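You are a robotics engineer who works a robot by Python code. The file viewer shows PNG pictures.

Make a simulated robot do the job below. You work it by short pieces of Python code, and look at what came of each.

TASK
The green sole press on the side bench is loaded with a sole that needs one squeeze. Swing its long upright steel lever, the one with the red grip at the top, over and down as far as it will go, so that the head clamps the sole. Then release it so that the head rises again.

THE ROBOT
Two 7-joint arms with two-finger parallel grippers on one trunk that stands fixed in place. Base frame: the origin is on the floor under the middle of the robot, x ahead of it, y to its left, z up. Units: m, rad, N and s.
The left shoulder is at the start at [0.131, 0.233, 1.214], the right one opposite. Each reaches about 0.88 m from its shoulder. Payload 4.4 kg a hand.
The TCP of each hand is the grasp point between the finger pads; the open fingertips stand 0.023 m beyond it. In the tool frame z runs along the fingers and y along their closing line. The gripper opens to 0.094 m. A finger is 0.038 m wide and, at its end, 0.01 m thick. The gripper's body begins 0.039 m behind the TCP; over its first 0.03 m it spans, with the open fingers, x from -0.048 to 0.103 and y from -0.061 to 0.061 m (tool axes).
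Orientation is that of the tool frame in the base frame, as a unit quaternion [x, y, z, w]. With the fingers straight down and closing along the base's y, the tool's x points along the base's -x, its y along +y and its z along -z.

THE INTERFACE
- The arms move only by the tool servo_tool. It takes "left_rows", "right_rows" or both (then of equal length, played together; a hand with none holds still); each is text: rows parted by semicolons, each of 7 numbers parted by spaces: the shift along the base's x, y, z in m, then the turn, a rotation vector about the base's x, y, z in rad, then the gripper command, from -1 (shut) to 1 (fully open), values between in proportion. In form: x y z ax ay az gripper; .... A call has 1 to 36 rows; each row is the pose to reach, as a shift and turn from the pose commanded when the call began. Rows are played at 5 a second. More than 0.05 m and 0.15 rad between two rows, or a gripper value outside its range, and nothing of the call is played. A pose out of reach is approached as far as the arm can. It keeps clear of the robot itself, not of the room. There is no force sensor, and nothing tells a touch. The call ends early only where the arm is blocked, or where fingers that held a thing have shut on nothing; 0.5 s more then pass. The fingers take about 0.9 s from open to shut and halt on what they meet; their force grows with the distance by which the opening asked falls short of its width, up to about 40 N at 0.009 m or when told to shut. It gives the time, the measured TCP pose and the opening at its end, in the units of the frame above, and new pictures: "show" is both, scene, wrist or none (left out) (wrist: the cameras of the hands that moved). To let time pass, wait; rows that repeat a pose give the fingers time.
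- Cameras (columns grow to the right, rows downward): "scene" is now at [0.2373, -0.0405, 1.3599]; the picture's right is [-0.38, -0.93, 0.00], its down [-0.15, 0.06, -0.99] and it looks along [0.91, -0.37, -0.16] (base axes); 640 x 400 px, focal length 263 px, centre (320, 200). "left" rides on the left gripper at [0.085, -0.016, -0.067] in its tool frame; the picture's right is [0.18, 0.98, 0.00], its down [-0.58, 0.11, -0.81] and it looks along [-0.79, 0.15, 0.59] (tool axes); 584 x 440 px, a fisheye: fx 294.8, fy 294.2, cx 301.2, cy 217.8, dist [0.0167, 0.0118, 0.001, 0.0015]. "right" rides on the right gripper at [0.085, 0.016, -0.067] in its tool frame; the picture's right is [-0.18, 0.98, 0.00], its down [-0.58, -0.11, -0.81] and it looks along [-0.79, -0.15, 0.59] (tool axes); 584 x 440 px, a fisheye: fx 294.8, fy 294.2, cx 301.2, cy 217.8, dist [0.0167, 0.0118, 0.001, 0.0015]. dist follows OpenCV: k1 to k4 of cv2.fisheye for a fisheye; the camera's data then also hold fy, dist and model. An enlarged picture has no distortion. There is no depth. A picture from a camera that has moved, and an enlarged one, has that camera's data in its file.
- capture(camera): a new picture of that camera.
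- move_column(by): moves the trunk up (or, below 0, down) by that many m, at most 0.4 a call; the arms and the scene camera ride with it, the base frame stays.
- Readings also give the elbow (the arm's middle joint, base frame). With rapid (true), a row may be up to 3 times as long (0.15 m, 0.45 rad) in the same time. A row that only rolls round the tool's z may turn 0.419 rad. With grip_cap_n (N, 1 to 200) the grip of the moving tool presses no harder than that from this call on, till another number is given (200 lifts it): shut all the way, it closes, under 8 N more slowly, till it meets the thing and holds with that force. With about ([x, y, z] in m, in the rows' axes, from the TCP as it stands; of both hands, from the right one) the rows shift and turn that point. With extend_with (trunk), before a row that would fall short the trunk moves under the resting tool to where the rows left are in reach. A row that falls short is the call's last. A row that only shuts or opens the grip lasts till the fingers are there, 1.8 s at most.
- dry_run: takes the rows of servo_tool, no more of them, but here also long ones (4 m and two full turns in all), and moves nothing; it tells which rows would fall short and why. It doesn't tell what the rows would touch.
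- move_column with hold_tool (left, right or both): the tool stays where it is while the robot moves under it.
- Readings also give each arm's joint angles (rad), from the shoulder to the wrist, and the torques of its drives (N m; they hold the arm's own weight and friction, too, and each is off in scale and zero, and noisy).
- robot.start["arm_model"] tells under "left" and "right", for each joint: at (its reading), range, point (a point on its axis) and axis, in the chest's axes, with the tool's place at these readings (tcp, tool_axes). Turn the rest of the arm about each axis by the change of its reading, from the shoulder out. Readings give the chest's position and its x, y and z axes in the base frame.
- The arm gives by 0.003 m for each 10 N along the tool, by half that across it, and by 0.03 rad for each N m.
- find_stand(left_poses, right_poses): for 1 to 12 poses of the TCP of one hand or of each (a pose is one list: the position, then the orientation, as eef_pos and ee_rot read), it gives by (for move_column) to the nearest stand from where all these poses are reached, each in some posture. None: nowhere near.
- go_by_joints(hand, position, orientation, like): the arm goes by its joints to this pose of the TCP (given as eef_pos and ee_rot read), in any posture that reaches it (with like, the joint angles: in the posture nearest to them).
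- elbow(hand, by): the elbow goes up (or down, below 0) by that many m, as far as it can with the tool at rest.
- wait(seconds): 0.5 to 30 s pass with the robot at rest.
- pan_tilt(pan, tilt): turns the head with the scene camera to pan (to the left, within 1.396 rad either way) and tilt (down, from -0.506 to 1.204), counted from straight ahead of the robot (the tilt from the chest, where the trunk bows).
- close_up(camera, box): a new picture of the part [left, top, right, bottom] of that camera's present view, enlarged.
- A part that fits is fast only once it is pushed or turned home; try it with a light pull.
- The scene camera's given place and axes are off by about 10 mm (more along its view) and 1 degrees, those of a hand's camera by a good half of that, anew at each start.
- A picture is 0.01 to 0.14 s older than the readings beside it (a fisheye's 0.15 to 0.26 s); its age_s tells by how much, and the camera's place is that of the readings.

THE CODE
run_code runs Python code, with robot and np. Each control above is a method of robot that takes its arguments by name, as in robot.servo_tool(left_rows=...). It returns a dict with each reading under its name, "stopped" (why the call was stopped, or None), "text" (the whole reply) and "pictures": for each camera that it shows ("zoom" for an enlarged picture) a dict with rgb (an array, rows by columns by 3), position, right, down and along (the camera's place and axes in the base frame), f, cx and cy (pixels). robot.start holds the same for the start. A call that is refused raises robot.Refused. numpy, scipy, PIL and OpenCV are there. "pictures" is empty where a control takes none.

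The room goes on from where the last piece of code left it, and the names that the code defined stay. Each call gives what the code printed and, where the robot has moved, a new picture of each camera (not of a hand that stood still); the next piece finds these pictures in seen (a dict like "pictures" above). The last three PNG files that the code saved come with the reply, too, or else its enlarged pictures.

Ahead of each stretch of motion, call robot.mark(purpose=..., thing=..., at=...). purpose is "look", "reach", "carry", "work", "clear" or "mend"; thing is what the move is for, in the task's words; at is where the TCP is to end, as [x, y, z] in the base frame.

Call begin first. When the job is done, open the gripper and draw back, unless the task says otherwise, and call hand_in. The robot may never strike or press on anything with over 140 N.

Request:
begin()

```text
The code runs in /workdir/runs/start0.
t: 0.0
left_eef_pos: [0.4362, 0.1455, 1.4911]
left_ee_rot: [0.0, 1.0, 0.001, 0.0]
left_gripper_width: 0.0941
left_joint angles: [2.681, 1.194, -1.428, 1.634, -0.679, 2.011, -1.92]
left_joint torques: [14.21, -3.12, 5.58, -5.8, 0.04, 0.15, -0.02]
left_elbow: [0.3147, 0.4222, 1.4819]
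right_eef_pos: [0.3269, -0.2106, 1.471]
right_ee_rot: [0.001, 1.0, 0.0, 0.0]
right_gripper_width: 0.094
right_joint angles: [2.882, 1.459, -1.504, 1.93, -0.494, 2.011, -1.834]
right_joint torques: [9.45, -6.23, 4.24, -7.11, 0.01, -0.11, 0.0]
right_elbow: [0.2329, -0.4982, 1.4617]
trunk travel left (down, up): [-0.191, 0.197]
chest position: [0.0926, -0.0004, 1.1823]
chest axes: [[0.9703, 0.0004, -0.242], [-0.0004, 1.0, 0.0], [0.242, 0.0001, 0.9703]]
head pan, tilt: [-0.386, 0.159]
at 0 s; pictures: scene, right, left
```

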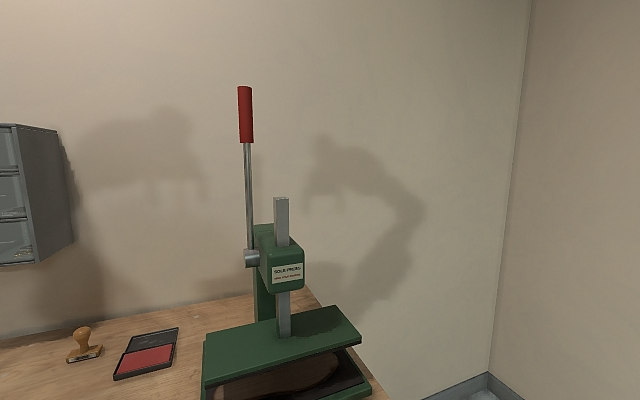

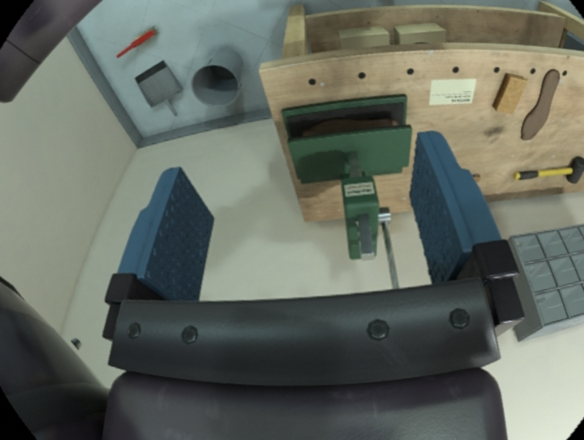

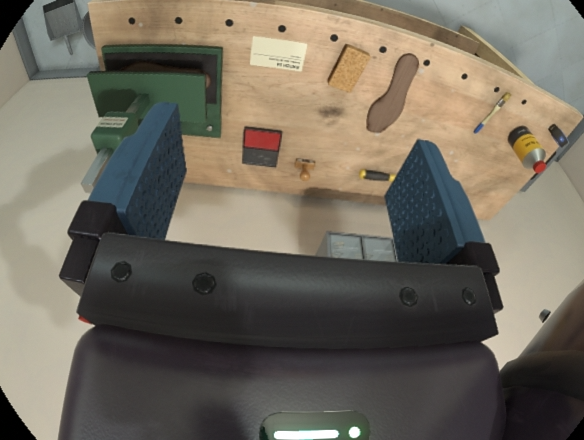

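```python
from PIL import Image
s=robot.start
print(s.keys())
for k,v in s['pictures'].items():
    print(k,{a:b for a,b in v.items() if a!='rgb'})
print(s['arm_model'])
P0=s['pictures']
z1=robot.close_up(camera='scene',box=[190,180,390,400])
z2=robot.close_up(camera='right',box=[270,80,430,300])
z3=robot.close_up(camera='left',box=[70,20,320,210])
print(z1['text'])
```

```text
dict_keys(['stopped', 'text', 't', 'left_eef_pos', 'left_ee_rot', 'left_gripper_width', 'left_joint angles', 'left_joint torques', 'left_elbow', 'right_eef_pos', 'right_ee_rot', 'right_gripper_width', 'right_joint angles', 'right_joint torques', 'right_elbow', 'trunk travel left (down, up)', 'chest position', 'chest axes', 'head pan, tilt', 'pictures', 'arm_model'])
scene {'position': array([ 0.2373, -0.0405,  1.3599]), 'right': array([-0.3766, -0.9264,  0.    ]), 'down': array([-0.147 ,  0.0598, -0.9873]), 'along': array([ 0.9146, -0.3719, -0.1587]), 'f': 262.6, 'cx': 320.0, 'cy': 200.0, 'age_s': 0.103}
right {'position': array([ 0.2432, -0.1945,  1.5391]), 'right': array([1.829e-01, 9.831e-01, 2.000e-04]), 'down': array([ 0.5813, -0.1082,  0.8064]), 'along': array([ 0.7929, -0.1474, -0.5912]), 'f': 294.8, 'cx': 301.2, 'cy': 217.8, 'fy': 294.2, 'dist': array([0.0167, 0.0118, 0.001 , 0.0015]), 'model': 'fisheye', 'age_s': 0.205}
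left {'position': array([0.3511, 0.1314, 1.558 ]), 'right': array([-1.856e-01,  9.827e-01, -7.000e-04]), 'down': array([0.5817, 0.1104, 0.8058]), 'along': array([ 0.792 ,  0.1491, -0.592 ]), 'f': 294.8, 'cx': 301.2, 'cy': 217.8, 'fy': 294.2, 'dist': array([0.0167, 0.0118, 0.001 , 0.0015]), 'model': 'fisheye', 'age_s': 0.226}
{'left': {'at': [2.68013, 1.19311, -1.4282, 1.63328, -0.67928, 2.00992, -1.92039], 'range': [[-1.15192, 2.96706], [-0.40143, 2.56563], [-2.56563, 2.56563], [0.03491, 2.51327], [-2.86234, 2.86234], [-2.00713, 2.00713], [-3.00197, 3.00197]], 'point': [[0.02, 0.1708, 0.0], [0.0297, 0.2325, 0.0396], [0.0611, 0.2975, 0.1257], [0.1411, 0.4232, 0.3436], [0.1723, 0.3458, 0.4228], [0.2188, 0.146, 0.5375], [0.2321, 0.146, 0.4841]], 'axis': [[0.0, -0.9553, -0.2955], [-0.8954, -0.1316, 0.4253], [-0.2792, -0.5783, -0.7666], [0.9356, 0.0157, -0.3526], [-0.1981, 0.8502, -0.4877], [0.9115, 0.3428, 0.2274], [-0.2421, 0.0001, 0.9703]], 'slides': [False, False, False, False, False, False, False], 'tcp': [0.258, 0.146, 0.3803], 'tool_axes': [[-0.9703, -0.0004, -0.2421], [-0.0003, 1.0, -0.0002], [0.2421, -0.0001, -0.9703]]}, 'right': {'at': [2.88067, 1.45927, -1.50517, 1.93051, -0.49445, 2.00992, -1.83399], 'range': [[-1.15192, 2.96706], [-0.40143, 2.56563], [-2.56563, 2.56563], [0.03491, 2.51327], [-2.86234, 2.86234], [-2.00713, 2.00713], [-3.00197, 3.00197]], 'point': [[0.02, -0.1708, 0.0], [0.0256, -0.2321, 0.041], [0.0372, -0.3176, 0.1129], [0.0697, -0.4966, 0.3042], [0.0886, -0.4153, 0.3834], [0.118, -0.2099, 0.4937], [0.1313, -0.2099, 0.4404]], 'axis': [[0.0, -0.9553, 0.2955], [0.9662, -0.0762, -0.2464], [0.1032, -0.7614, 0.6401], [-0.9796, 0.0339, 0.1982], [0.1252, 0.874, 0.4695], [-0.9369, 0.2598, -0.2338], [0.2421, 0.0, -0.9703]], 'slides': [False, False, False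, False, False, False, False], 'tcp': [0.1572, -0.2099, 0.3366], 'tool_axes': [[-0.9703, -0.0003, -0.2421], [-0.0003, 1.0, 0.0], [0.2421, 0.0, -0.9703]]}}
1.82 times; it has an f, cx and cy of its own
at 0 s; pictures: 002_zoom.png, 003_zoom.png, 004_zoom.png
```

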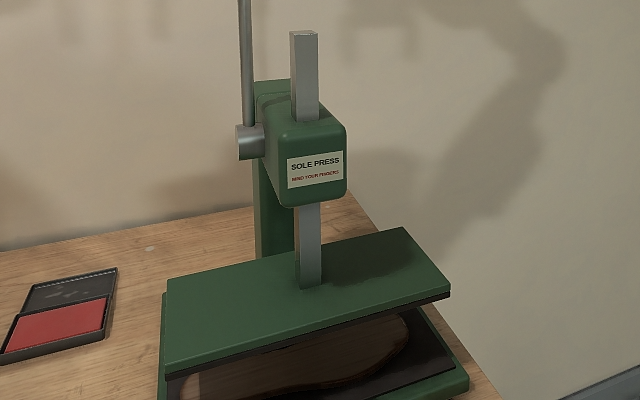

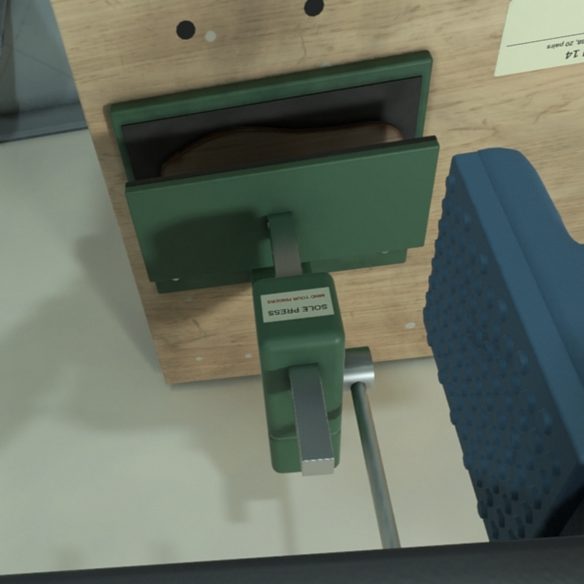

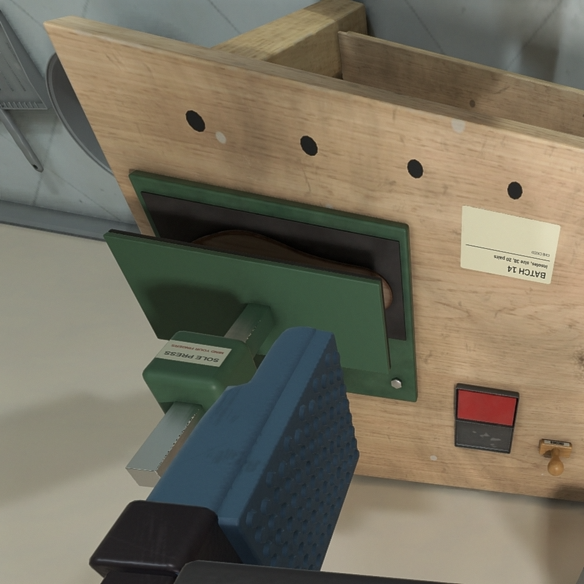

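```python
import cv2
def ray(p,u,v):
    if p.get('model')=='fisheye':
        K=np.array([[p['f'],0,p['cx']],[0,p['fy'],p['cy']],[0,0,1]])
        xy=cv2.fisheye.undistortPoints(np.array([[[u,v]]],float),K,np.array(p['dist']))[0,0]
    else:
        xy=[(u-p['cx'])/p['f'],(v-p['cy'])/p.get('fy',p['f'])]
    d=p['along']+xy[0]*p['right']+xy[1]*p['down']
    return np.array(p['position']),d/np.linalg.norm(d)
def proj(p,X):
    d=np.array(X)-p['position']
    x,y,z=d@p['right'],d@p['down'],d@p['along']
    if p.get('model')=='fisheye':
        r=np.hypot(x,y);th=np.arctan2(r,z);k=p['dist']
        td=th*(1+k[0]*th**2+k[1]*th**4+k[2]*th**6+k[3]*th**8)
        return np.array([p['cx']+p['f']*td*x/r,p['cy']+p['fy']*td*y/r])
    return np.array([p['cx']+p['f']*x/z,p['cy']+p.get('fy',p['f'])*y/z])
def tri(*rays):
    A=np.zeros((3,3));b=np.zeros(3)
    for o,d in rays:
        M=np.eye(3)-np.outer(d,d);A+=M;b+=M@o
    X=np.linalg.solve(A,b)
    return X.round(4),[round(float(np.linalg.norm(np.cross(X-o,d))),4) for o,d in rays]
Z1,Z2,Z3=[z['pictures']['zoom'] for z in (z1,z2,z3)]
for Z in (Z1,Z2,Z3): print({a:b for a,b in Z.items() if a!='rgb'})
print('plate FL',tri(ray(Z1,164,367),ray(Z2,439,146),ray(Z3,383,281)))
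print('plate FR',tri(ray(Z1,450,284),ray(Z2,127,188),ray(Z3,105,235)))
print('plate BL',tri(ray(Z1,167,280),ray(Z2,422,246),ray(Z3,388,372)))
print('plate BR',tri(ray(Z1,403,227),ray(Z2,149,281)))
print('label TL',tri(ray(Z1,287,159),ray(Z2,333,314),ray(Z3,221,367)))
print('label TR',tri(ray(Z1,340,152),ray(Z2,263,321),ray(Z3,157,358)))
print('ram top FL',tri(ray(Z1,295,35),ray(Z2,333,459),ray(Z3,160,473)))
print('ram top FR',tri(ray(Z1,318,34),ray(Z2,302,461),ray(Z3,126,467)))
print('hub/lever',tri(ray(Z1,248,126),ray(Z2,359,386)))
z4=robot.close_up(camera='scene',box=[215,70,285,160])
z5=robot.close_up(camera='scene',box=[225,225,315,295])
z6=robot.close_up(camera='right',box=[350,195,440,295])
Z4,Z5,Z6=[z['pictures']['zoom'] for z in (z4,z5,z6)]
```

```text
{'position': array([ 0.2373, -0.0405,  1.3599]), 'right': array([-0.3766, -0.9264,  0.    ]), 'down': array([-0.147 ,  0.0598, -0.9873]), 'along': array([ 0.9146, -0.3719, -0.1587]), 'f': 477.5, 'cx': 374.5, 'cy': 36.4, 'age_s': 0.103}
{'position': array([ 0.2432, -0.1945,  1.5391]), 'right': array([1.829e-01, 9.831e-01, 2.000e-04]), 'down': array([ 0.5813, -0.1082,  0.8064]), 'along': array([ 0.7929, -0.1474, -0.5912]), 'f': 691.6, 'cx': 157.5, 'cy': 372.5, 'age_s': 0.205}
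{'position': array([0.3511, 0.1314, 1.558 ]), 'right': array([-1.856e-01,  9.827e-01, -7.000e-04]), 'down': array([0.5817, 0.1104, 0.8058]), 'along': array([ 0.792 ,  0.1491, -0.592 ]), 'f': 462.9, 'cx': 549.3, 'cy': 533.4, 'age_s': 0.226}
plate FL (array([ 0.6509, -0.0119,  1.0066]), [0.0046, 0.0121, 0.0091])
plate FR (array([ 0.6514, -0.2998,  1.0064]), [0.0025, 0.0063, 0.0041])
plate BL (array([ 0.7701, -0.014 ,  1.0111]), [0.0064, 0.011, 0.0074])
plate BR (array([ 0.8021, -0.3107,  0.9886]), [0.0035, 0.0035])
label TL (array([ 0.6736, -0.1299,  1.1707]), [0.0033, 0.0079, 0.0066])
label TR (array([ 0.6746, -0.1851,  1.1693]), [0.0045, 0.0074, 0.0059])
ram top FL (array([ 0.7035, -0.1464,  1.285 ]), [0.0021, 0.0067, 0.0067])
ram top FR (array([ 0.6991, -0.1692,  1.2861]), [0.0023, 0.007, 0.0065])
hub/lever (array([ 0.8017, -0.1058,  1.1637]), [0.0008, 0.0008])
at 0 s; pictures: 005_zoom.png, 006_zoom.png, 007_zoom.png
```

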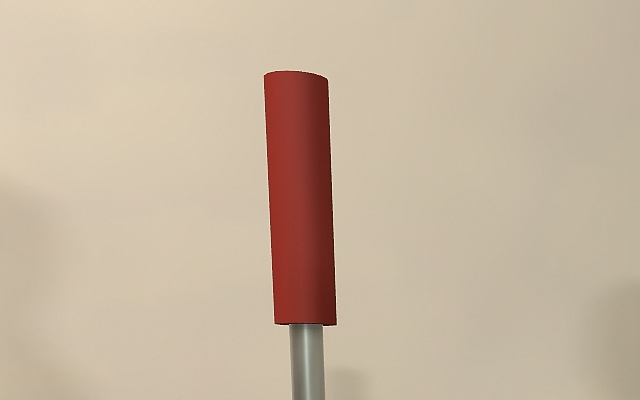

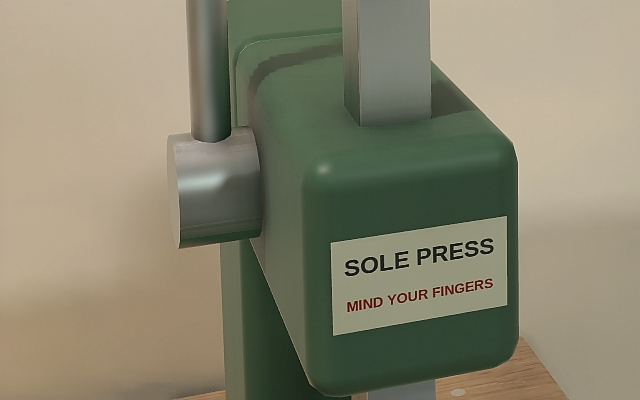

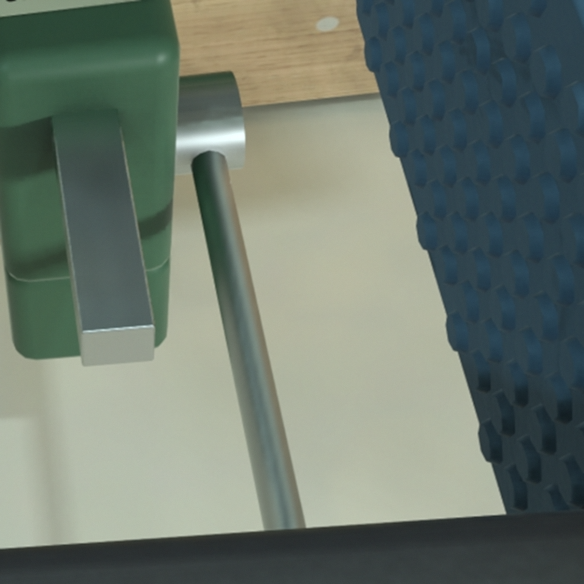

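```python
z7=robot.close_up(camera='left',box=[50,280,130,350])
z8=robot.close_up(camera='left',box=[70,85,170,200])
z9=robot.close_up(camera='right',box=[320,160,410,265])
Z7,Z8,Z9=[z['pictures']['zoom'] for z in (z7,z8,z9)]
for Z in (Z4,Z5,Z6,Z7,Z8,Z9): print({a:b for a,b in Z.items() if a!='rgb'})
```

```text
{'position': array([ 0.2373, -0.0405,  1.3599]), 'right': array([-0.3766, -0.9264,  0.    ]), 'down': array([-0.147 ,  0.0598, -0.9873]), 'along': array([ 0.9146, -0.3719, -0.1587]), 'f': 1167.1, 'cx': 631.1, 'cy': 577.8, 'age_s': 0.103}
{'position': array([ 0.2373, -0.0405,  1.3599]), 'right': array([-0.3766, -0.9264,  0.    ]), 'down': array([-0.147 ,  0.0598, -0.9873]), 'along': array([ 0.9146, -0.3719, -0.1587]), 'f': 1500.6, 'cx': 605.7, 'cy': -142.9, 'age_s': 0.103}
{'position': array([ 0.2432, -0.1945,  1.5391]), 'right': array([1.829e-01, 9.831e-01, 2.000e-04]), 'down': array([ 0.5813, -0.1082,  0.8064]), 'along': array([ 0.7929, -0.1474, -0.5912]), 'f': 1567.3, 'cx': -245.7, 'cy': 130.8, 'age_s': 0.205}
{'position': array([0.3511, 0.1314, 1.558 ]), 'right': array([-1.856e-01,  9.827e-01, -7.000e-04]), 'down': array([0.5817, 0.1104, 0.8058]), 'along': array([ 0.792 ,  0.1491, -0.592 ]), 'f': 1065.3, 'cx': 1288.2, 'cy': -176.1, 'age_s': 0.226}
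{'position': array([0.3511, 0.1314, 1.558 ]), 'right': array([-1.856e-01,  9.827e-01, -7.000e-04]), 'down': array([0.5817, 0.1104, 0.8058]), 'along': array([ 0.792 ,  0.1491, -0.592 ]), 'f': 997.1, 'cx': 1057.8, 'cy': 628.6, 'age_s': 0.226}
{'position': array([ 0.2432, -0.1945,  1.5391]), 'right': array([1.829e-01, 9.831e-01, 2.000e-04]), 'down': array([ 0.5813, -0.1082,  0.8064]), 'along': array([ 0.7929, -0.1474, -0.5912]), 'f': 1546.9, 'cx': -59.6, 'cy': 321.9, 'age_s': 0.205}
at 0 s; pictures: 008_zoom.png, 009_zoom.png, 010_zoom.png
```

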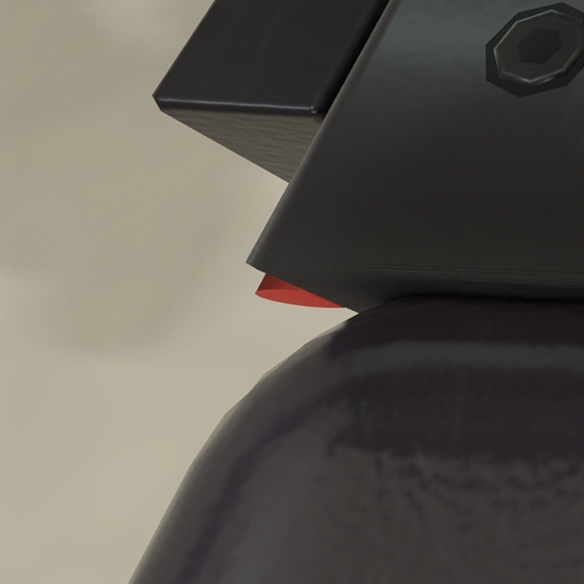

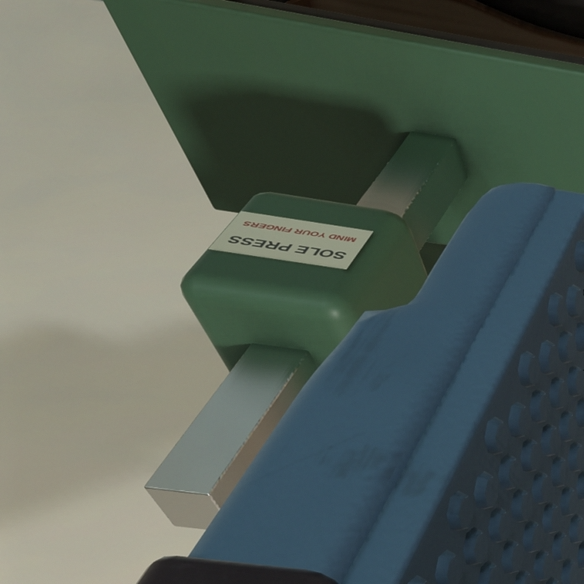

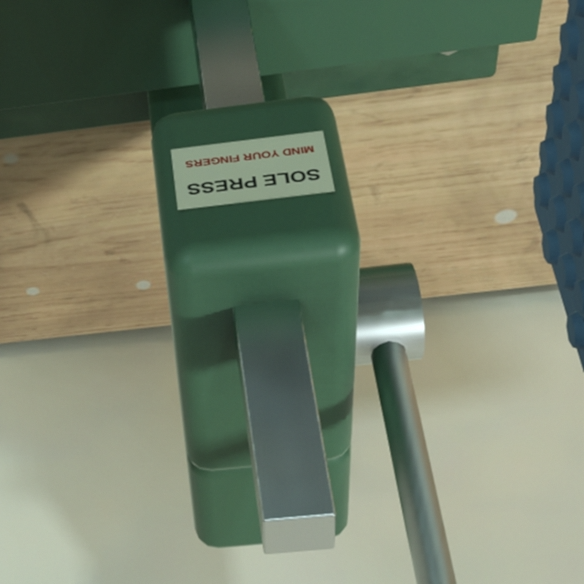

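```python
z10=robot.close_up(camera='scene',box=[50,300,210,400])
z11=robot.close_up(camera='left',box=[225,100,335,200])
z12=robot.close_up(camera='scene',box=[190,285,375,400])
Z10,Z11,Z12=[z['pictures']['zoom'] for z in (z10,z11,z12)]
```

```text
at 0 s; pictures: 011_zoom.png, 012_zoom.png, 013_zoom.png
```

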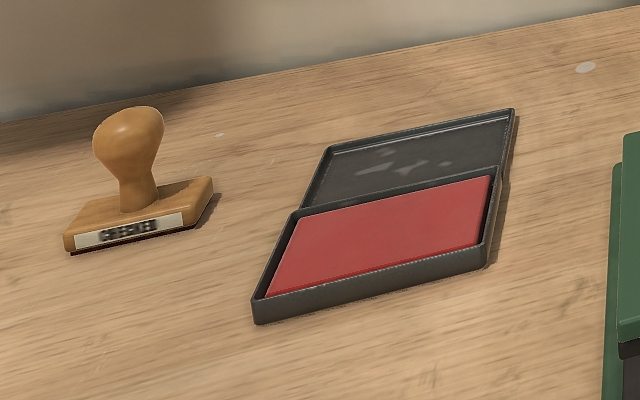

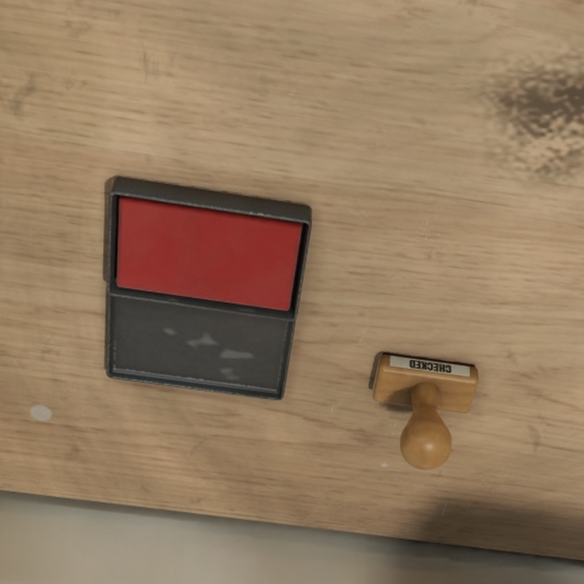

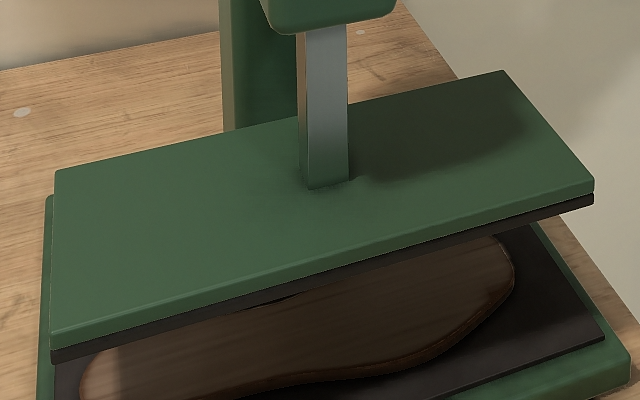

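```python
z13=robot.close_up(camera='right',box=[255,40,485,200])
z14=robot.close_up(camera='left',box=[80,10,240,150])
z15=robot.close_up(camera='scene',box=[240,185,320,255])
Z13,Z14,Z15=[z['pictures']['zoom'] for z in (z13,z14,z15)]
```

```text
at 0 s; pictures: 014_zoom.png, 015_zoom.png, 016_zoom.png
```

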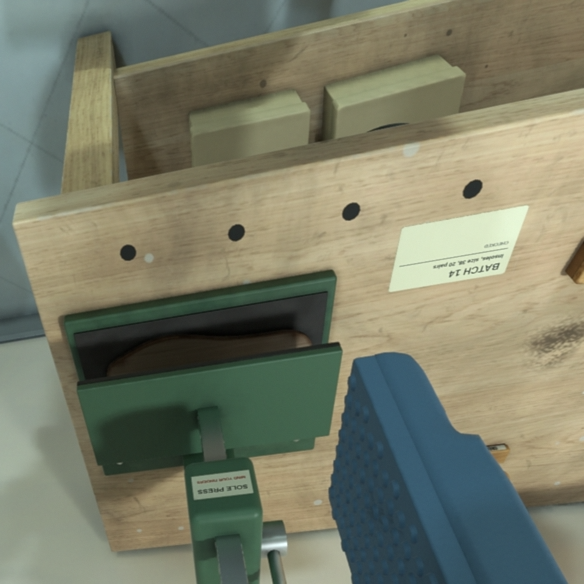

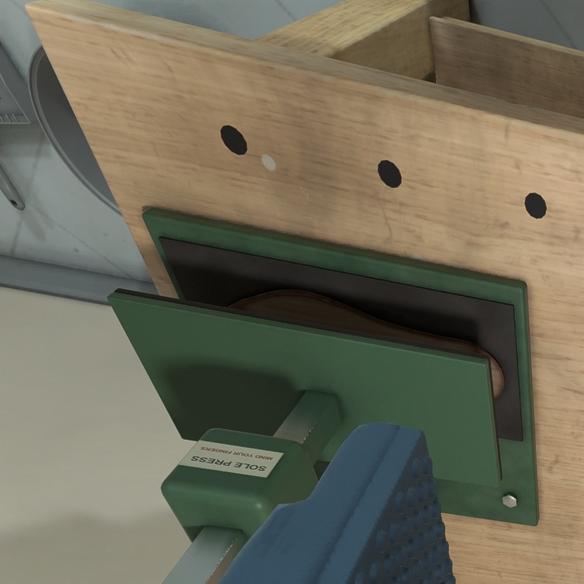

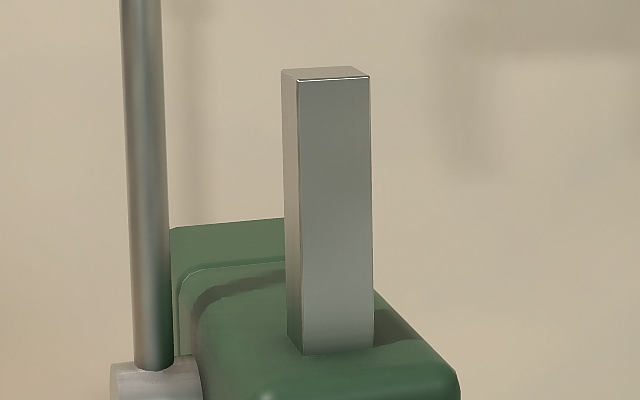

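```python
from scipy.optimize import least_squares
from scipy.spatial.transform import Rotation as Rot
S,Rr,L='s','r','l'
obs={
'labTL':[(S,Z5,331,242),(Rr,Z9,334,191),(L,Z8,347,269)],
'labTR':[(S,Z5,507,216),(Rr,Z9,178,210),(L,Z8,208,249)],
'labBL':[(S,Z5,333,335),(Rr,Z9,322,131),(L,Z8,373,231)],
'labBR':[(S,Z5,507,305),(Rr,Z9,171,150),(L,Z8,240,212)],
'ramFL':[(S,Z15,298,80),(Rr,Z9,335,514),(L,Z8,210,493)],
'ramFR':[(S,Z15,370,76),(Rr,Z9,262,520),(L,Z8,145,488)],
'ramBR':[(S,Z15,353,66),(Rr,Z9,264,554),(L,Z8,173,526)],
'ramBL':[(S,Z15,281,70),(Rr,Z9,335,548)],
'spot':[(S,Z10,585,67),(Rr,Z9,505,217),(L,Z11,41,413)],
'spot2':[(S,Z12,360,32),(Rr,Z9,10,159)],
'inkFL':[(S,Z10,266,294),(L,Z11,302,224)],
'inkFR':[(S,Z10,478,242),(L,Z11,120,198)],
'inkBR':[(S,Z10,489,175),(L,Z11,117,287)],
'inkBL':[(S,Z10,300,218),(L,Z11,290,310)],
'spot3':[(S,Z10,219,134),(L,Z11,385,465)],
'h1':[(Rr,Z13,128,252.5),(L,Z14,233,140)],
'h2':[(Rr,Z13,236.5,232.5),(L,Z14,389.5,174)],
'h3':[(Rr,Z13,351,211),(L,Z14,535.5,205.5)],
'h4':[(Rr,Z13,472.5,189),(L,Z3,515,190)],
'sp4':[(Rr,Z13,149,258),(L,Z14,268,162)],
'pap1':[(Rr,Z13,402,228),(L,Z3,462,206)],
'pap2':[(Rr,Z13,528,205),(L,Z3,564,227)],
'pap3':[(Rr,Z13,389,291),(L,Z3,461,267)],
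'pap4':[(Rr,Z13,505,273),(L,Z3,557,286)],
'matFR':[(S,Z12,604,336),(Rr,Z2,121,125),(L,Z14,159,238)],
'matFL':[(Rr,Z2,422,76),(L,Z14,514,305)],
'plFL':[(S,Z12,50,333),(Rr,Z2,439,146),(L,Z14,490,361)],
'plFR':[(S,Z12,594,179),(Rr,Z2,126,190),(L,Z14,108,297)],
'plBL':[(S,Z12,56,170),(Rr,Z2,423,246),(L,Z14,498,484)],
'plBR':[(S,Z12,503,70),(Rr,Z2,149,281),(L,Z14,184,439)],
'lev0':[(S,Z5,211,136),(Rr,Z6,209,162)],
'gripTop':[(S,Z4,296,77),(L,Z7,305,298)],
}
names=list(obs)
def corr(p,c):
    R=Rot.from_rotvec(c[3:6]).as_matrix()
    q=dict(p);q['position']=p['position']+c[:3]
    for k in('right','down','along'): q[k]=R@p[k]
    return q
X0=np.array([tri(*[ray(p,u,v) for _,p,u,v in obs[n]])[0] for n in names])
ci={'s':0,'r':1,'l':2}
sig=np.array([[.008]*3+[.012]*3,[.004]*3+[.007]*3,[.004]*3+[.007]*3])
def res(x):
    C=x[:18].reshape(3,6);X=x[18:].reshape(-1,3);r=[]
    D=dict(zip(names,X))
    for n,Xi in zip(names,X):
        for c,p,u,v in obs[n]:
            w=0.3 if n in('gripTop','lev0') else 0.8
            r+=list((proj(corr(p,C[ci[c]]),Xi)-[u,v])*w)
    r+=list((C/sig).ravel())
    tb=[D[n][2] for n in('spot','spot3','h1','h2','h3','h4','sp4','pap1','pap2','pap3','pap4')]
    r+=list((np.array(tb)-np.mean(tb))/0.001)
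    for a,b in(('labTL','labTR'),('labBL','labBR'),('plFL','plFR'),('plBL','plBR'),('plFL','plBL')):
        r.append((D[a][2]-D[b][2])/0.0015)
    return np.array(r)
sol=least_squares(res,np.r_[np.zeros(18),X0.ravel()],loss='soft_l1')
C=sol.x[:18].reshape(3,6);X=sol.x[18:].reshape(-1,3)
print(C.round(4))
for n,Xi in zip(names,X):
    print(n,Xi.round(4),[ (proj(corr(p,C[ci[c]]),Xi)-[u,v]).round(1).tolist() for c,p,u,v in obs[n]])
D=dict(zip(names,X))
```

```text
[[ 0.0057 -0.006  -0.0029 -0.0042  0.0015  0.0034]
 [-0.0043  0.0022 -0.0022 -0.0012  0.0093  0.0029]
 [ 0.002  -0.0007  0.0034  0.0023 -0.0005 -0.0013]]
labTL [ 0.6686 -0.13    1.1713] [[0.3, 0.2], [0.4, 0.0], [-0.2, 0.3]]
labTR [ 0.6686 -0.1853  1.1714] [[-0.3, -0.6], [-0.5, -0.6], [0.3, -0.1]]
labBL [ 0.6685 -0.13    1.1418] [[0.7, -0.5], [0.2, -0.6], [0.7, 0.2]]
labBR [ 0.6688 -0.1853  1.1419] [[0.1, -1.2], [-0.6, -0.5], [1.3, -0.6]]
ramFL [ 0.6962 -0.1458  1.2848] [[-0.3, 0.5], [0.2, -0.3], [-0.8, 0.9]]
ramFR [ 0.6973 -0.1692  1.2846] [[0.3, 0.7], [0.5, 1.0], [-0.1, -0.2]]
ramBR [ 0.7193 -0.1692  1.2851] [[-0.3, -0.4], [-0.4, -0.2], [0.1, -0.2]]
ramBL [ 0.7196 -0.1455  1.2849] [[-0.2, -0.2], [-0.2, -0.2]]
spot [1.0437 0.0254 0.8895] [[0.1, -0.7], [-0.7, -0.7], [0.9, 0.0]]
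spot2 [ 0.7663 -0.2568  1.0468] [[87.2, 1.3], [1.0, 0.9]]
inkFL [0.8581 0.1681 0.9043] [[-0.5, 0.4], [-0.9, 0.5]]
inkFR [0.8608 0.0703 0.9021] [[-0.5, 0.5], [-0.8, 0.4]]
inkBR [0.9212 0.0716 0.9019] [[0.9, -0.8], [1.6, -0.7]]
inkBL [0.9213 0.1695 0.9012] [[-0.2, 0.2], [-0.3, 0.2]]
spot3 [1.0506 0.2485 0.8892] [[0.3, -0.3], [0.5, -0.3]]
h1 [ 0.566  -0.2276  0.8894] [[-0.4, -0.1], [0.2, 0.0]]
h2 [ 0.5658 -0.1086  0.8893] [[-0.2, 0.1], [0.2, -0.1]]
h3 [0.5652 0.0101 0.8893] [[-0.1, 0.4], [0.2, -0.3]]
h4 [0.5647 0.1289 0.8893] [[-0.1, 0.0], [0.1, -0.0]]
sp4 [ 0.5761 -0.2052  0.8894] [[-0.3, -0.4], [0.1, 0.2]]
pap1 [0.593  0.0665 0.8893] [[-0.3, 0.3], [0.5, -0.4]]
pap2 [0.593  0.193  0.8889] [[1.7, 0.8], [-2.3, -0.6]]
pap3 [0.6663 0.0675 0.8893] [[-0.2, 0.3], [0.4, -0.3]]
pap4 [0.6681 0.1962 0.8889] [[1.9, 0.7], [-4.0, -0.5]]
matFR [ 0.6413 -0.3061  0.9105] [[-0.3, 0.1], [-0.4, 0.7], [0.1, -0.6]]
matFL [ 0.6397 -0.0093  0.911 ] [[0.0, -0.2], [-0.1, 0.2]]
plFL [ 0.6476 -0.0148  1.0093] [[-0.0, 0.5], [0.7, -0.4], [-4.1, 3.3]]
plFR [ 0.6481 -0.2994  1.009 ] [[-1.3, 0.3], [-0.5, 2.1], [-0.5, -0.9]]
plBL [ 0.7676 -0.015   1.0097] [[0.5, 0.7], [-0.1, -0.5], [0.5, 1.9]]
plBR [ 0.7701 -0.2998  1.0087] [[-0.6, 0.0], [0.4, 0.3], [-1.2, -0.2]]
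lev0 [ 0.7668 -0.1074  1.175 ] [[-0.8, -0.6], [-0.9, -0.7]]
gripTop [ 0.7621 -0.107   1.4831] [[-0.0, 0.0], [-0.0, 0.0]]
at 0 s; pictures: none, as the robot has not moved
```

```python
del obs['spot2']; names=list(obs)
X0=np.array([D[n] for n in names])
sol=least_squares(res,np.r_[C.ravel(),X0.ravel()],loss='soft_l1')
C=sol.x[:18].reshape(3,6);X=sol.x[18:].reshape(-1,3);D=dict(zip(names,X))
print(C.round(4)); print(D['lev0'],D['gripTop'],D['plFL'],D['plFR'])
def hit(p,u,v,ax,val):
    o,d=ray(p,u,v);return (o+d*(val-o[ax])/d[ax]).round(4)
s4=corr(Z4,C[0]);s5=corr(Z5,C[0]);r6=corr(Z6,C[1])
for uv in[(264,76),(328,79),(275,324),(337,324),(290,330),(323,330),(306,324)]: print(uv,hit(s4,*uv,0,0.765))
for uv in[(209,162),(284,528)]: print(uv,hit(r6,*uv,1,-0.107))
def circ(c,r,ax):
    t=np.linspace(0,2*np.pi,60);o=[i for i in range(3) if i!=ax]
    P=np.tile(np.array(c,float),(60,1));P[:,o[0]]+=r*np.cos(t);P[:,o[1]]+=r*np.sin(t);return P
def draw(p,curves,name):
    im=p['rgb'].copy()
    for c in curves:
        pts=np.array([proj(p,x) for x in c]);cv2.polylines(im,[np.round(pts*16).astype(np.int32)],False,(255,255,0),1,cv2.LINE_AA,4)
    Image.fromarray(im).save(name)
H=np.array([0.766,-0.107,1.155])
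cv=[circ([H[0],-0.093,H[2]],0.021,1),circ([H[0],-0.122,H[2]],0.021,1),[H,H+[0,0,0.33]],circ(H+[0,0,.329],.0135,2),circ(H+[0,0,.225],.0135,2)]
draw(s5,cv,'a.png');draw(r6,cv,'b.png');draw(s4,cv,'c.png')
```

```text
[[ 0.0058 -0.0066 -0.0032 -0.0044  0.0009  0.0045]
 [-0.0041  0.0022 -0.002  -0.0007  0.0099  0.0026]
 [ 0.0019 -0.0007  0.0033  0.0017 -0.0001 -0.0014]]
[ 0.7662038  -0.10739384  1.17531907] [ 0.76184661 -0.10699726  1.4830035 ] [ 0.64656934 -0.01508699  1.01040964] [ 0.64734138 -0.29894391  1.01010074]
(264, 76) [ 0.765  -0.0947  1.4829]
(328, 79) [ 0.765  -0.1203  1.4842]
(275, 324) [ 0.765  -0.0949  1.384 ]
(337, 324) [ 0.765  -0.1205  1.3846]
(290, 330) [ 0.765  -0.1009  1.3816]
(323, 330) [ 0.765  -0.1145  1.382 ]
(306, 324) [ 0.765  -0.1076  1.3843]
(209, 162) [ 0.7672 -0.107   1.1751]
(284, 528) [ 0.7716 -0.107   1.3253]
at 0 s; pictures: a.png, b.png, c.png
```

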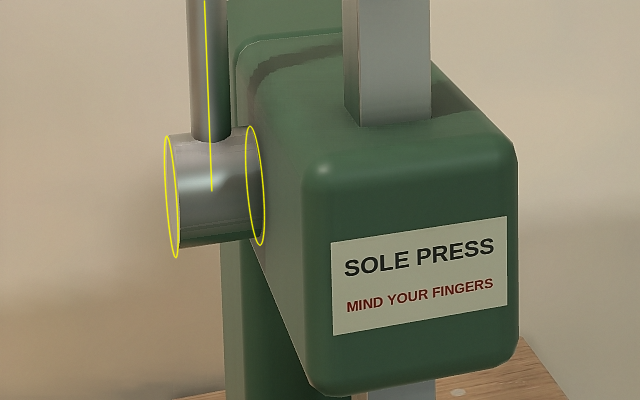

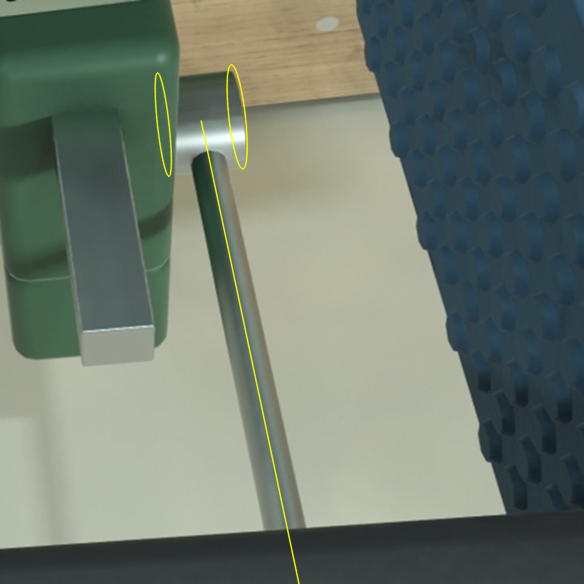

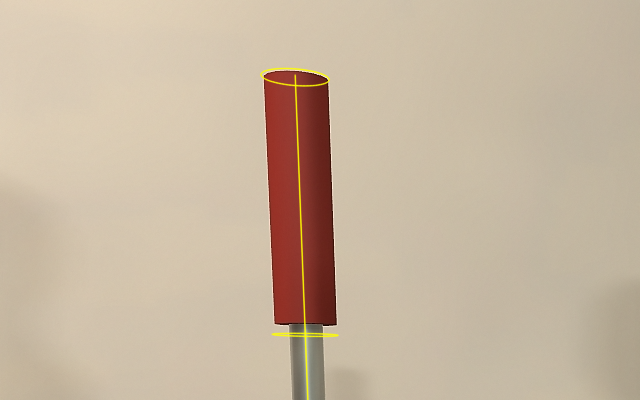

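```python
H=np.array([0.767,-0.1075,1.157]); RG=0.285
def lever_pose(th,R0,H=H,r=RG):
    Rt=Rot.from_rotvec([0,-th,0])
    return H+Rt.apply([0,0,r]),Rt*R0
RL=Rot.from_matrix(np.array([[0,0,1],[-1,0,0],[0,-1,0]],float).T)
RR=Rot.from_matrix(np.array([[0,0,1],[1,0,0],[0,1,0]],float).T)
def rows(p0,R0,poses):
    return '; '.join(' '.join('%.5f'%v for v in [*(np.array(p)-p0),*(R*R0.inv()).as_rotvec(),g]) for p,R,g in poses)
for hand,R0,sg in(('left',RL,1),('right',RR,-1)):
    ps=[lever_pose(np.radians(a),R0) for a in (0,20,40,60,80,100,120,135)]
    print(hand,robot.find_stand(**{hand+'_poses':[[*p,*R.as_quat()] for p,R in ps]})['text'])
    p0=np.array(s[hand+'_eef_pos']);Rs=Rot.from_quat(s[hand+'_ee_rot'])
    pp=[(ps[0][0]+[0,sg*.08,0],R0,1)]+[(p,R,1) for p,R in ps]
    try: print(robot.dry_run(**{hand+'_rows':rows(p0,Rs,pp)})['text'])
    except robot.Refused as e: print('refused',e)
AM=s['arm_model']
def fk(hand,q,st=s,full=False):
    m=AM[hand];T=np.eye(4);pts=[];axs=[]
    for i in range(7):
        a=np.array(m['axis'][i]);a=a/np.linalg.norm(a);p=np.array(m['point'][i])
        pts.append(T[:3,:3]@p+T[:3,3]);axs.append(T[:3,:3]@a)
        R=Rot.from_rotvec(a*(q[i]-m['at'][i])).as_matrix();Ti=np.eye(4);Ti[:3,:3]=R;Ti[:3,3]=p-R@p;T=T@Ti
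    Rc=np.array(st['chest axes']).T;pc=np.array(st['chest position'])
    p=pc+Rc@(T[:3,:3]@np.array(m['tcp'])+T[:3,3]);R=Rot.from_matrix(Rc@T[:3,:3]@np.array(m['tool_axes']).T)
    if full: return p,R,np.array([pc+Rc@x for x in pts]),np.array([Rc@x for x in axs])
    return p,R
for h in('left','right'):
    o=fk(h,s[h+'_joint angles'],full=True);print(o[0],o[1].as_quat(),o[2].round(3))
```

```text
left by: -0.1
left hand would fall short: row 9 (row 9: joint 7 at its end (1 is at the shoulder); short by 0.057 m and 0.209 rad; another posture of the arm reaches the last pose; with extend_with the robot looks for a place from which the rows are in reach)
right by: 0.0
right hand would fall short: row 9 (row 9: joint 7 at its end (1 is at the shoulder); short by 0.07 m and 0.262 rad; another posture of the arm reaches the last pose; with extend_with the robot looks for a place from which the rows are in reach)
[0.43440714 0.14611776 1.48911075] [-4.06598011e-04  9.99999839e-01  2.87013524e-04  2.70872370e-04] [[0.112 0.17  1.177]
 [0.131 0.232 1.214]
 [0.182 0.297 1.289]
 [0.312 0.423 1.482]
 [0.362 0.346 1.551]
 [0.434 0.146 1.651]
 [0.434 0.146 1.596]]
[ 0.32602706 -0.21017824  1.47143706] [-9.45207289e-04  9.99999231e-01 -1.42327643e-04  7.90733445e-04] [[ 0.112 -0.171  1.177]
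 [ 0.127 -0.232  1.216]
 [ 0.156 -0.318  1.283]
 [ 0.234 -0.497  1.461]
 [ 0.271 -0.416  1.533]
 [ 0.326 -0.21   1.633]
 [ 0.326 -0.21   1.578]]
at 0 s; pictures: scene
```

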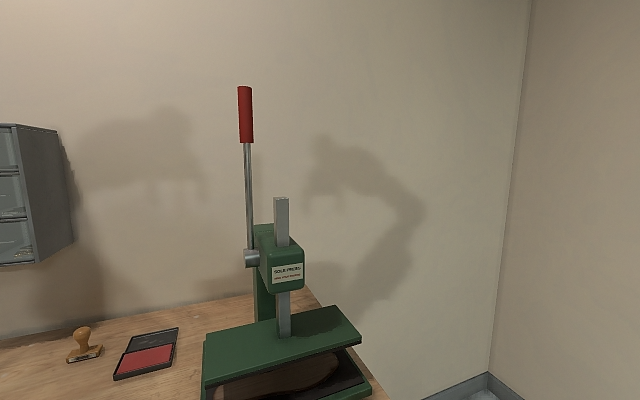

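```python
def ik(hand,p,R,q0,st=s,w=0.02,ez=None):
    rg=np.array(AM[hand]['range'])
    q0=np.clip(q0,rg[:,0]+1e-3,rg[:,1]-1e-3)
    def f(q):
        a,b,pts,_=fk(hand,q,st,True)
        r=np.r_[(a-p)*10,(b*R.inv()).as_rotvec()*3,(q-q0)*w]
        if ez is not None: r=np.r_[r,(pts[3][2]-ez)*1]
        return r
    so=least_squares(f,q0,bounds=(rg[:,0],rg[:,1]),max_nfev=60)
    return so.x,np.linalg.norm(so.fun[:6])
from scipy.spatial.transform import Slerp
def sim(hand,R0,angles=(0,20,40,60,80,100,120,135,150)):
    p0=np.array(s[hand+'_eef_pos']);Rs=Rot.from_quat(s[hand+'_ee_rot']);q=np.array(s[hand+'_joint angles'])
    pg=lever_pose(0,R0)[0]; pre=pg-0.08*R0.apply([0,0,1])
    sl=Slerp([0,1],Rot.concatenate([Rs,R0]))
    for t in np.linspace(0,1,10)[1:]:
        q,e=ik(hand,p0+(pre-p0)*t,sl(t),q)
    print(hand,'pre',q.round(2),round(e,3))
    for a in angles:
        q,e=ik(hand,*lever_pose(np.radians(a),R0),q)
        print(a,q.round(2),round(e,3),fk(hand,q,full=True)[2][3].round(2))
sim('left',RL);sim('right',RR)
sim('left',Rot.from_rotvec([np.radians(25),0,0])*RL)
```

```text
left pre [ 2.13  0.74 -1.42  0.87  0.13  0.98 -1.26] 0.0
0 [ 2.17  0.56 -1.42  0.72  0.12  0.94 -1.26] 0.0 [0.49 0.23 1.35]
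20 [ 2.1   0.81 -1.3   1.34  0.01  0.57 -1.53] 0.0 [0.47 0.33 1.34]
40 [ 1.99  0.91 -1.21  1.75 -0.15  0.3  -1.77] 0.0 [0.47 0.38 1.32]
60 [ 1.86  0.94 -1.21  2.03 -0.38  0.07 -2.  ] 0.0 [0.47 0.4  1.28]
80 [ 1.71  0.91 -1.28  2.17 -0.65 -0.08 -2.26] 0.0 [0.48 0.4  1.22]
100 [ 1.46  0.82 -1.28  2.14 -0.98 -0.06 -2.54] 0.0 [0.47 0.4  1.13]
120 [ 1.    0.6  -0.94  1.93 -1.23  0.33 -3.  ] 0.001 [0.4  0.38 0.96]
135 [ 0.95  0.53 -0.91  1.85 -1.57  0.37 -3.  ] 0.507 [0.39 0.36 0.94]
150 [ 1.51  0.58 -1.74  1.4  -2.32 -0.66 -2.11] 0.001 [0.49 0.32 1.1 ]
right pre [ 2.16  1.04 -1.68  0.85  0.35  1.32 -1.36] 0.0
0 [ 2.19  0.96 -1.67  0.92  0.36  1.17 -1.38] 0.0 [ 0.45 -0.38  1.37]
20 [ 2.17  1.24 -1.56  1.47  0.31  0.89 -1.74] 0.0 [ 0.39 -0.46  1.36]
40 [ 2.04  1.42 -1.43  1.87  0.3   0.68 -2.15] 0.0 [ 0.35 -0.52  1.34]
60 [ 1.79  1.53 -1.28  2.16  0.34  0.53 -2.66] 0.0 [ 0.32 -0.55  1.3 ]
80 [ 1.25  1.47 -0.9   2.3   0.1   0.43 -3.  ] 0.0 [ 0.31 -0.57  1.21]
100 [ 0.77  1.19 -0.57  2.26 -0.55  0.51 -3.  ] 0.0 [ 0.3  -0.56  1.06]
120 [ 0.45  0.29  0.02  2.04 -1.39  1.36 -3.  ] 0.003 [ 0.23 -0.34  0.83]
135 [ 0.51  0.23  0.05  2.01 -1.57  1.42 -3.  ] 0.933 [ 0.25 -0.31  0.83]
150 [ 1.23  1.   -1.46  1.54 -2.86 -0.84 -1.76] 0.001 [ 0.41 -0.48  1.09]
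left pre [ 2.32  0.42 -1.53  0.18 -0.2   1.52 -1.04] 0.023
0 [ 2.3   0.31 -1.54  0.18 -0.2   1.41 -1.04] 0.031 [0.46 0.13 1.36]
20 [ 2.36  0.8  -1.55  1.29 -0.36  0.7  -1.07] 0.0 [0.44 0.31 1.42]
40 [ 2.5   0.95 -1.74  1.79 -0.54  0.21 -1.1 ] 0.0 [0.39 0.35 1.45]
60 [ 2.7   0.9  -2.05  2.14 -0.49 -0.35 -1.39] 0.0 [0.36 0.33 1.5 ]
80 [ 2.62  0.72 -2.19  2.32 -0.51 -0.9  -1.77] 0.0 [0.4  0.27 1.48]
100 [ 2.39  0.5  -2.29  2.27 -0.69 -1.31 -2.12] 0.0 [0.46 0.21 1.4 ]
120 [ 2.17  0.33 -2.42  2.01 -0.91 -1.52 -2.36] 0.0 [0.49 0.17 1.3 ]
135 [ 2.02  0.23 -2.52  1.72 -1.03 -1.59 -2.45] 0.0 [0.5  0.15 1.23]
150 [ 1.86  0.18 -2.57  1.35 -1.15 -1.6  -2.49] 0.0 [0.5  0.15 1.17]
at 0 s; pictures: none, as the robot has not moved
```

```python
p0=np.array(s['left_eef_pos']);Rs=Rot.from_quat(s['left_ee_rot'])
for tilt in (5,10,15,20):
    R0=Rot.from_rotvec([np.radians(tilt),0,0])*RL
    angs=list(range(0,151,10))
    ps=[lever_pose(np.radians(a),R0) for a in angs]
    pp=[(ps[0][0]-0.08*R0.apply([0,0,1]),R0,1)]+[(p,R,1) for p,R in ps]
    try: print(tilt,robot.dry_run(left_rows=rows(p0,Rs,pp))['text'])
    except robot.Refused as e: print('refused',e)
sim('left',Rot.from_rotvec([np.radians(10),0,0])*RL)
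s12=corr(Z12,C[0])
for uv in [(594,179),(594,192),(594,204),(50,333),(50,350),(51,365)]: print(uv,hit(s12,*uv,0,0.647))
```

```text
5 every row is in reach
10 every row is in reach
15 every row is in reach
20 every row is in reach
left pre [ 2.21  0.68 -1.48  0.72 -0.01  1.12 -1.13] 0.0
0 [ 2.23  0.51 -1.48  0.59 -0.01  1.07 -1.13] 0.0 [0.48 0.21 1.36]
20 [ 2.21  0.82 -1.42  1.33 -0.14  0.59 -1.33] 0.0 [0.46 0.32 1.38]
40 [ 2.18  0.96 -1.4   1.78 -0.31  0.24 -1.51] 0.0 [0.44 0.38 1.37]
60 [ 2.15  1.   -1.51  2.09 -0.5  -0.12 -1.72] 0.0 [0.44 0.39 1.36]
80 [ 2.08  0.93 -1.67  2.25 -0.69 -0.44 -2.04] 0.0 [0.46 0.38 1.33]
100 [ 1.91  0.82 -1.8   2.21 -0.99 -0.62 -2.33] 0.0 [0.49 0.36 1.26]
120 [ 1.77  0.71 -1.91  1.99 -1.37 -0.74 -2.43] 0.0 [0.5  0.33 1.2 ]
135 [ 1.71  0.61 -1.99  1.73 -1.61 -0.84 -2.44] 0.0 [0.51 0.31 1.17]
150 [ 1.66  0.49 -2.05  1.39 -1.79 -0.97 -2.43] 0.0 [0.51 0.27 1.13]
(594, 179) [ 0.647  -0.2995  1.0104]
(594, 192) [ 0.647  -0.2998  1.0021]
(594, 204) [ 0.647  -0.3     0.9945]
(50, 333) [ 0.647  -0.0151  1.0103]
(50, 350) [ 0.647  -0.0146  1.0016]
(51, 365) [ 0.647  -0.0146  0.9938]
at 0 s; pictures: scene
```

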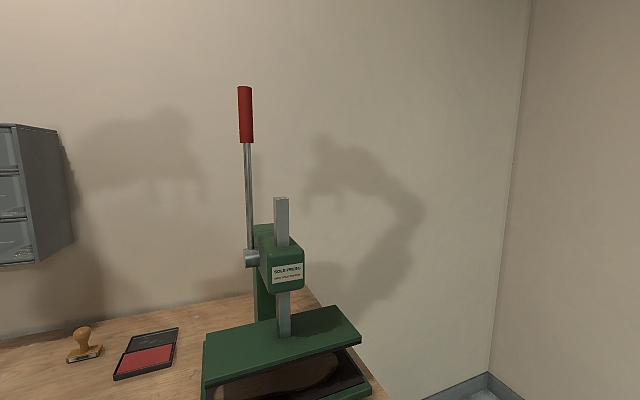

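```python
robot.mark(purpose='look',thing='green sole press',at=list(s['left_eef_pos']))
r=robot.pan_tilt(pan=-0.2,tilt=0.40)
print(r['text'])
za=robot.close_up(camera='scene',box=[230,200,440,370])['pictures']['zoom']
zb=robot.close_up(camera='scene',box=[270,120,370,240])['pictures']['zoom']
Sc0=r['pictures']['scene']
```

```text
t: 1.2
left_eef_pos: [0.4362, 0.1453, 1.4911]
left_ee_rot: [0.0, 1.0, 0.001, 0.0]
left_gripper_width: 0.0941
left_joint angles: [2.681, 1.194, -1.428, 1.634, -0.679, 2.011, -1.92]
left_joint torques: [14.47, -3.3, 5.76, -5.91, 0.07, 0.15, 0.0]
left_elbow: [0.3147, 0.4222, 1.4819]
right_eef_pos: [0.3268, -0.2107, 1.471]
right_ee_rot: [0.001, 1.0, 0.0, 0.0]
right_gripper_width: 0.094
right_joint angles: [2.882, 1.459, -1.504, 1.93, -0.494, 2.011, -1.834]
right_joint torques: [9.51, -5.96, 4.41, -6.81, 0.0, -0.12, -0.03]
right_elbow: [0.2329, -0.4982, 1.4617]
trunk travel left (down, up): [-0.191, 0.197]
chest position: [0.0926, -0.0004, 1.1823]
chest axes: [[0.9703, 0.0, -0.242], [0.0, 1.0, 0.0], [0.242, 0.0, 0.9703]]
head pan, tilt: [-0.199, 0.4]
at 1 s; pictures: scene, 028_zoom.png, 029_zoom.png
```

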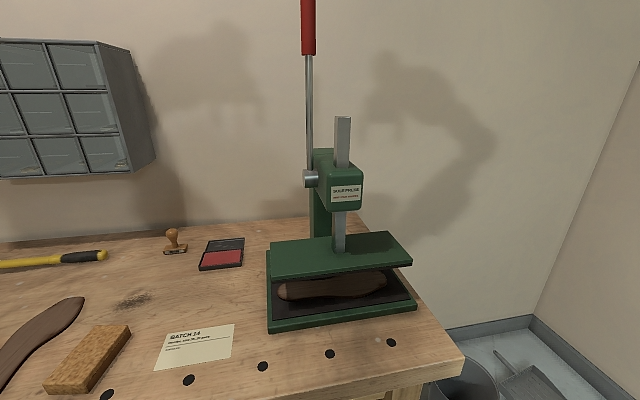

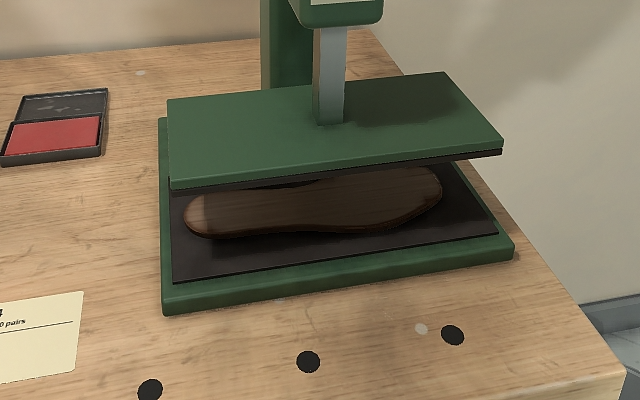

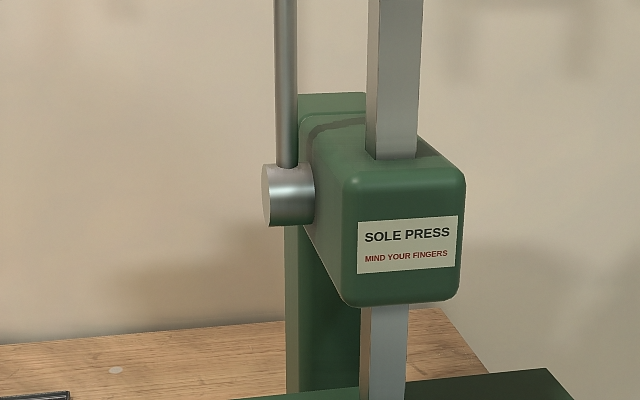

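```python
R0=Rot.from_rotvec([np.radians(10),0,0])*RL
tz=R0.apply([0,0,1])
pg=lever_pose(0,R0)[0];pre=pg-0.07*tz
p0=np.array(r['left_eef_pos']);Rs=Rot.from_quat(r['left_ee_rot'])
c1=pre-0.09*tz
sl=Slerp([0,1],Rot.concatenate([Rs,R0]))
def prof(n,ramp=3):
    v=np.minimum(1,np.minimum((np.arange(n)+.7)/ramp,(n-1-np.arange(n)+.7)/ramp));return np.cumsum(v)/v.sum()
ts=np.clip(prof(19),0,1)
path=[((1-t)**2*p0+2*t*(1-t)*c1+t*t*pre,sl(t),1) for t in ts]
rw=rows(p0,Rs,path)
d=robot.dry_run(left_rows=rows(p0,Rs,path+[(*lever_pose(np.radians(a),R0),1) for a in range(0,151,10)]))
print(d['text'])
if 'every row' in d['text']:
    robot.mark(purpose='reach',thing='red grip of the steel lever',at=pg.tolist())
    r=robot.servo_tool(left_rows=rw,show='both');print(r['text'])
    cmd=(pre.copy(),R0)
    W1=r['pictures']['left']
```

```text
left hand would fall short: row 12, 13, 14 (row 12: the arm is stretched; short by 0.011 m and 0.052 rad; another posture of the arm reaches the last pose; with extend_with the robot looks for a place from which the rows are in reach)
at 1 s; pictures: scene
```

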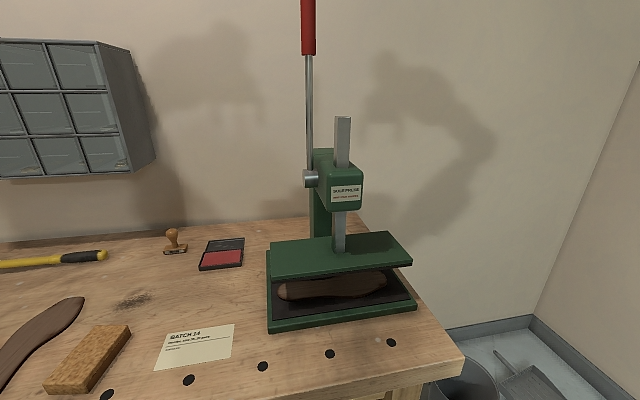

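```python
n=20
ts=np.clip(prof(n,4),0,1)
tr=np.r_[np.clip(prof(18,3),0,1),1,1]
c1=pre-0.04*tz; c0=p0+(pre-p0)*0.22+[0,0,-0.015]
path=[((1-t)**3*p0+3*t*(1-t)**2*c0+3*t*t*(1-t)*c1+t**3*pre,sl(u),1) for t,u in zip(ts,tr)]
print(np.abs(np.diff([0,*tr])).max()*(R0*Rs.inv()).magnitude(), np.linalg.norm(np.diff([p0]+[p[0] for p in path],axis=0),axis=1).round(3))
d=robot.dry_run(left_rows=rows(p0,Rs,path+[(*lever_pose(np.radians(a),R0),1) for a in range(0,151,10)]))
print(d['text'])
if 'every row' in d['text']:
    robot.mark(purpose='reach',thing='red grip of the steel lever',at=pg.tolist())
    r=robot.servo_tool(left_rows=rows(p0,Rs,path),show='both');print(r['text'])
    cmd=(pre.copy(),R0)
    W1=r['pictures']['left']
```

```text
0.12972837957069588 [0.003 0.007 0.013 0.02  0.025 0.027 0.029 0.03  0.03  0.03  0.03  0.028
 0.026 0.024 0.021 0.017 0.012 0.007 0.003 0.001]
every row is in reach
t: 5.3
left_eef_pos: [0.7666, -0.0395, 1.4535]
left_ee_rot: [-0.542, 0.543, -0.453, -0.454]
left_gripper_width: 0.0941
left_joint angles: [2.215, 0.667, -1.478, 0.723, -0.014, 1.105, -1.133]
left_joint torques: [28.0, 5.35, 6.81, -2.95, 0.8, -0.41, -0.05]
left_elbow: [0.4738, 0.2698, 1.3673]
right_eef_pos: [0.327, -0.2104, 1.471]
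right_ee_rot: [0.001, 1.0, 0.0, 0.0]
right_gripper_width: 0.094
right_joint angles: [2.88, 1.459, -1.504, 1.93, -0.494, 2.011, -1.834]
right_joint torques: [9.54, -6.01, 4.37, -7.24, 0.03, -0.08, -0.02]
right_elbow: [0.2373, -0.4932, 1.462]
left joints allow a turn about the tool's z of: [2.094, -4.363]
trunk travel left (down, up): [-0.191, 0.197]
chest position: [0.0928, -0.0003, 1.1821]
chest axes: [[0.9701, 0.0, -0.2426], [0.0, 1.0, -0.0001], [0.2426, 0.0001, 0.9701]]
head pan, tilt: [-0.199, 0.4]
at 5 s; pictures: scene, left
```

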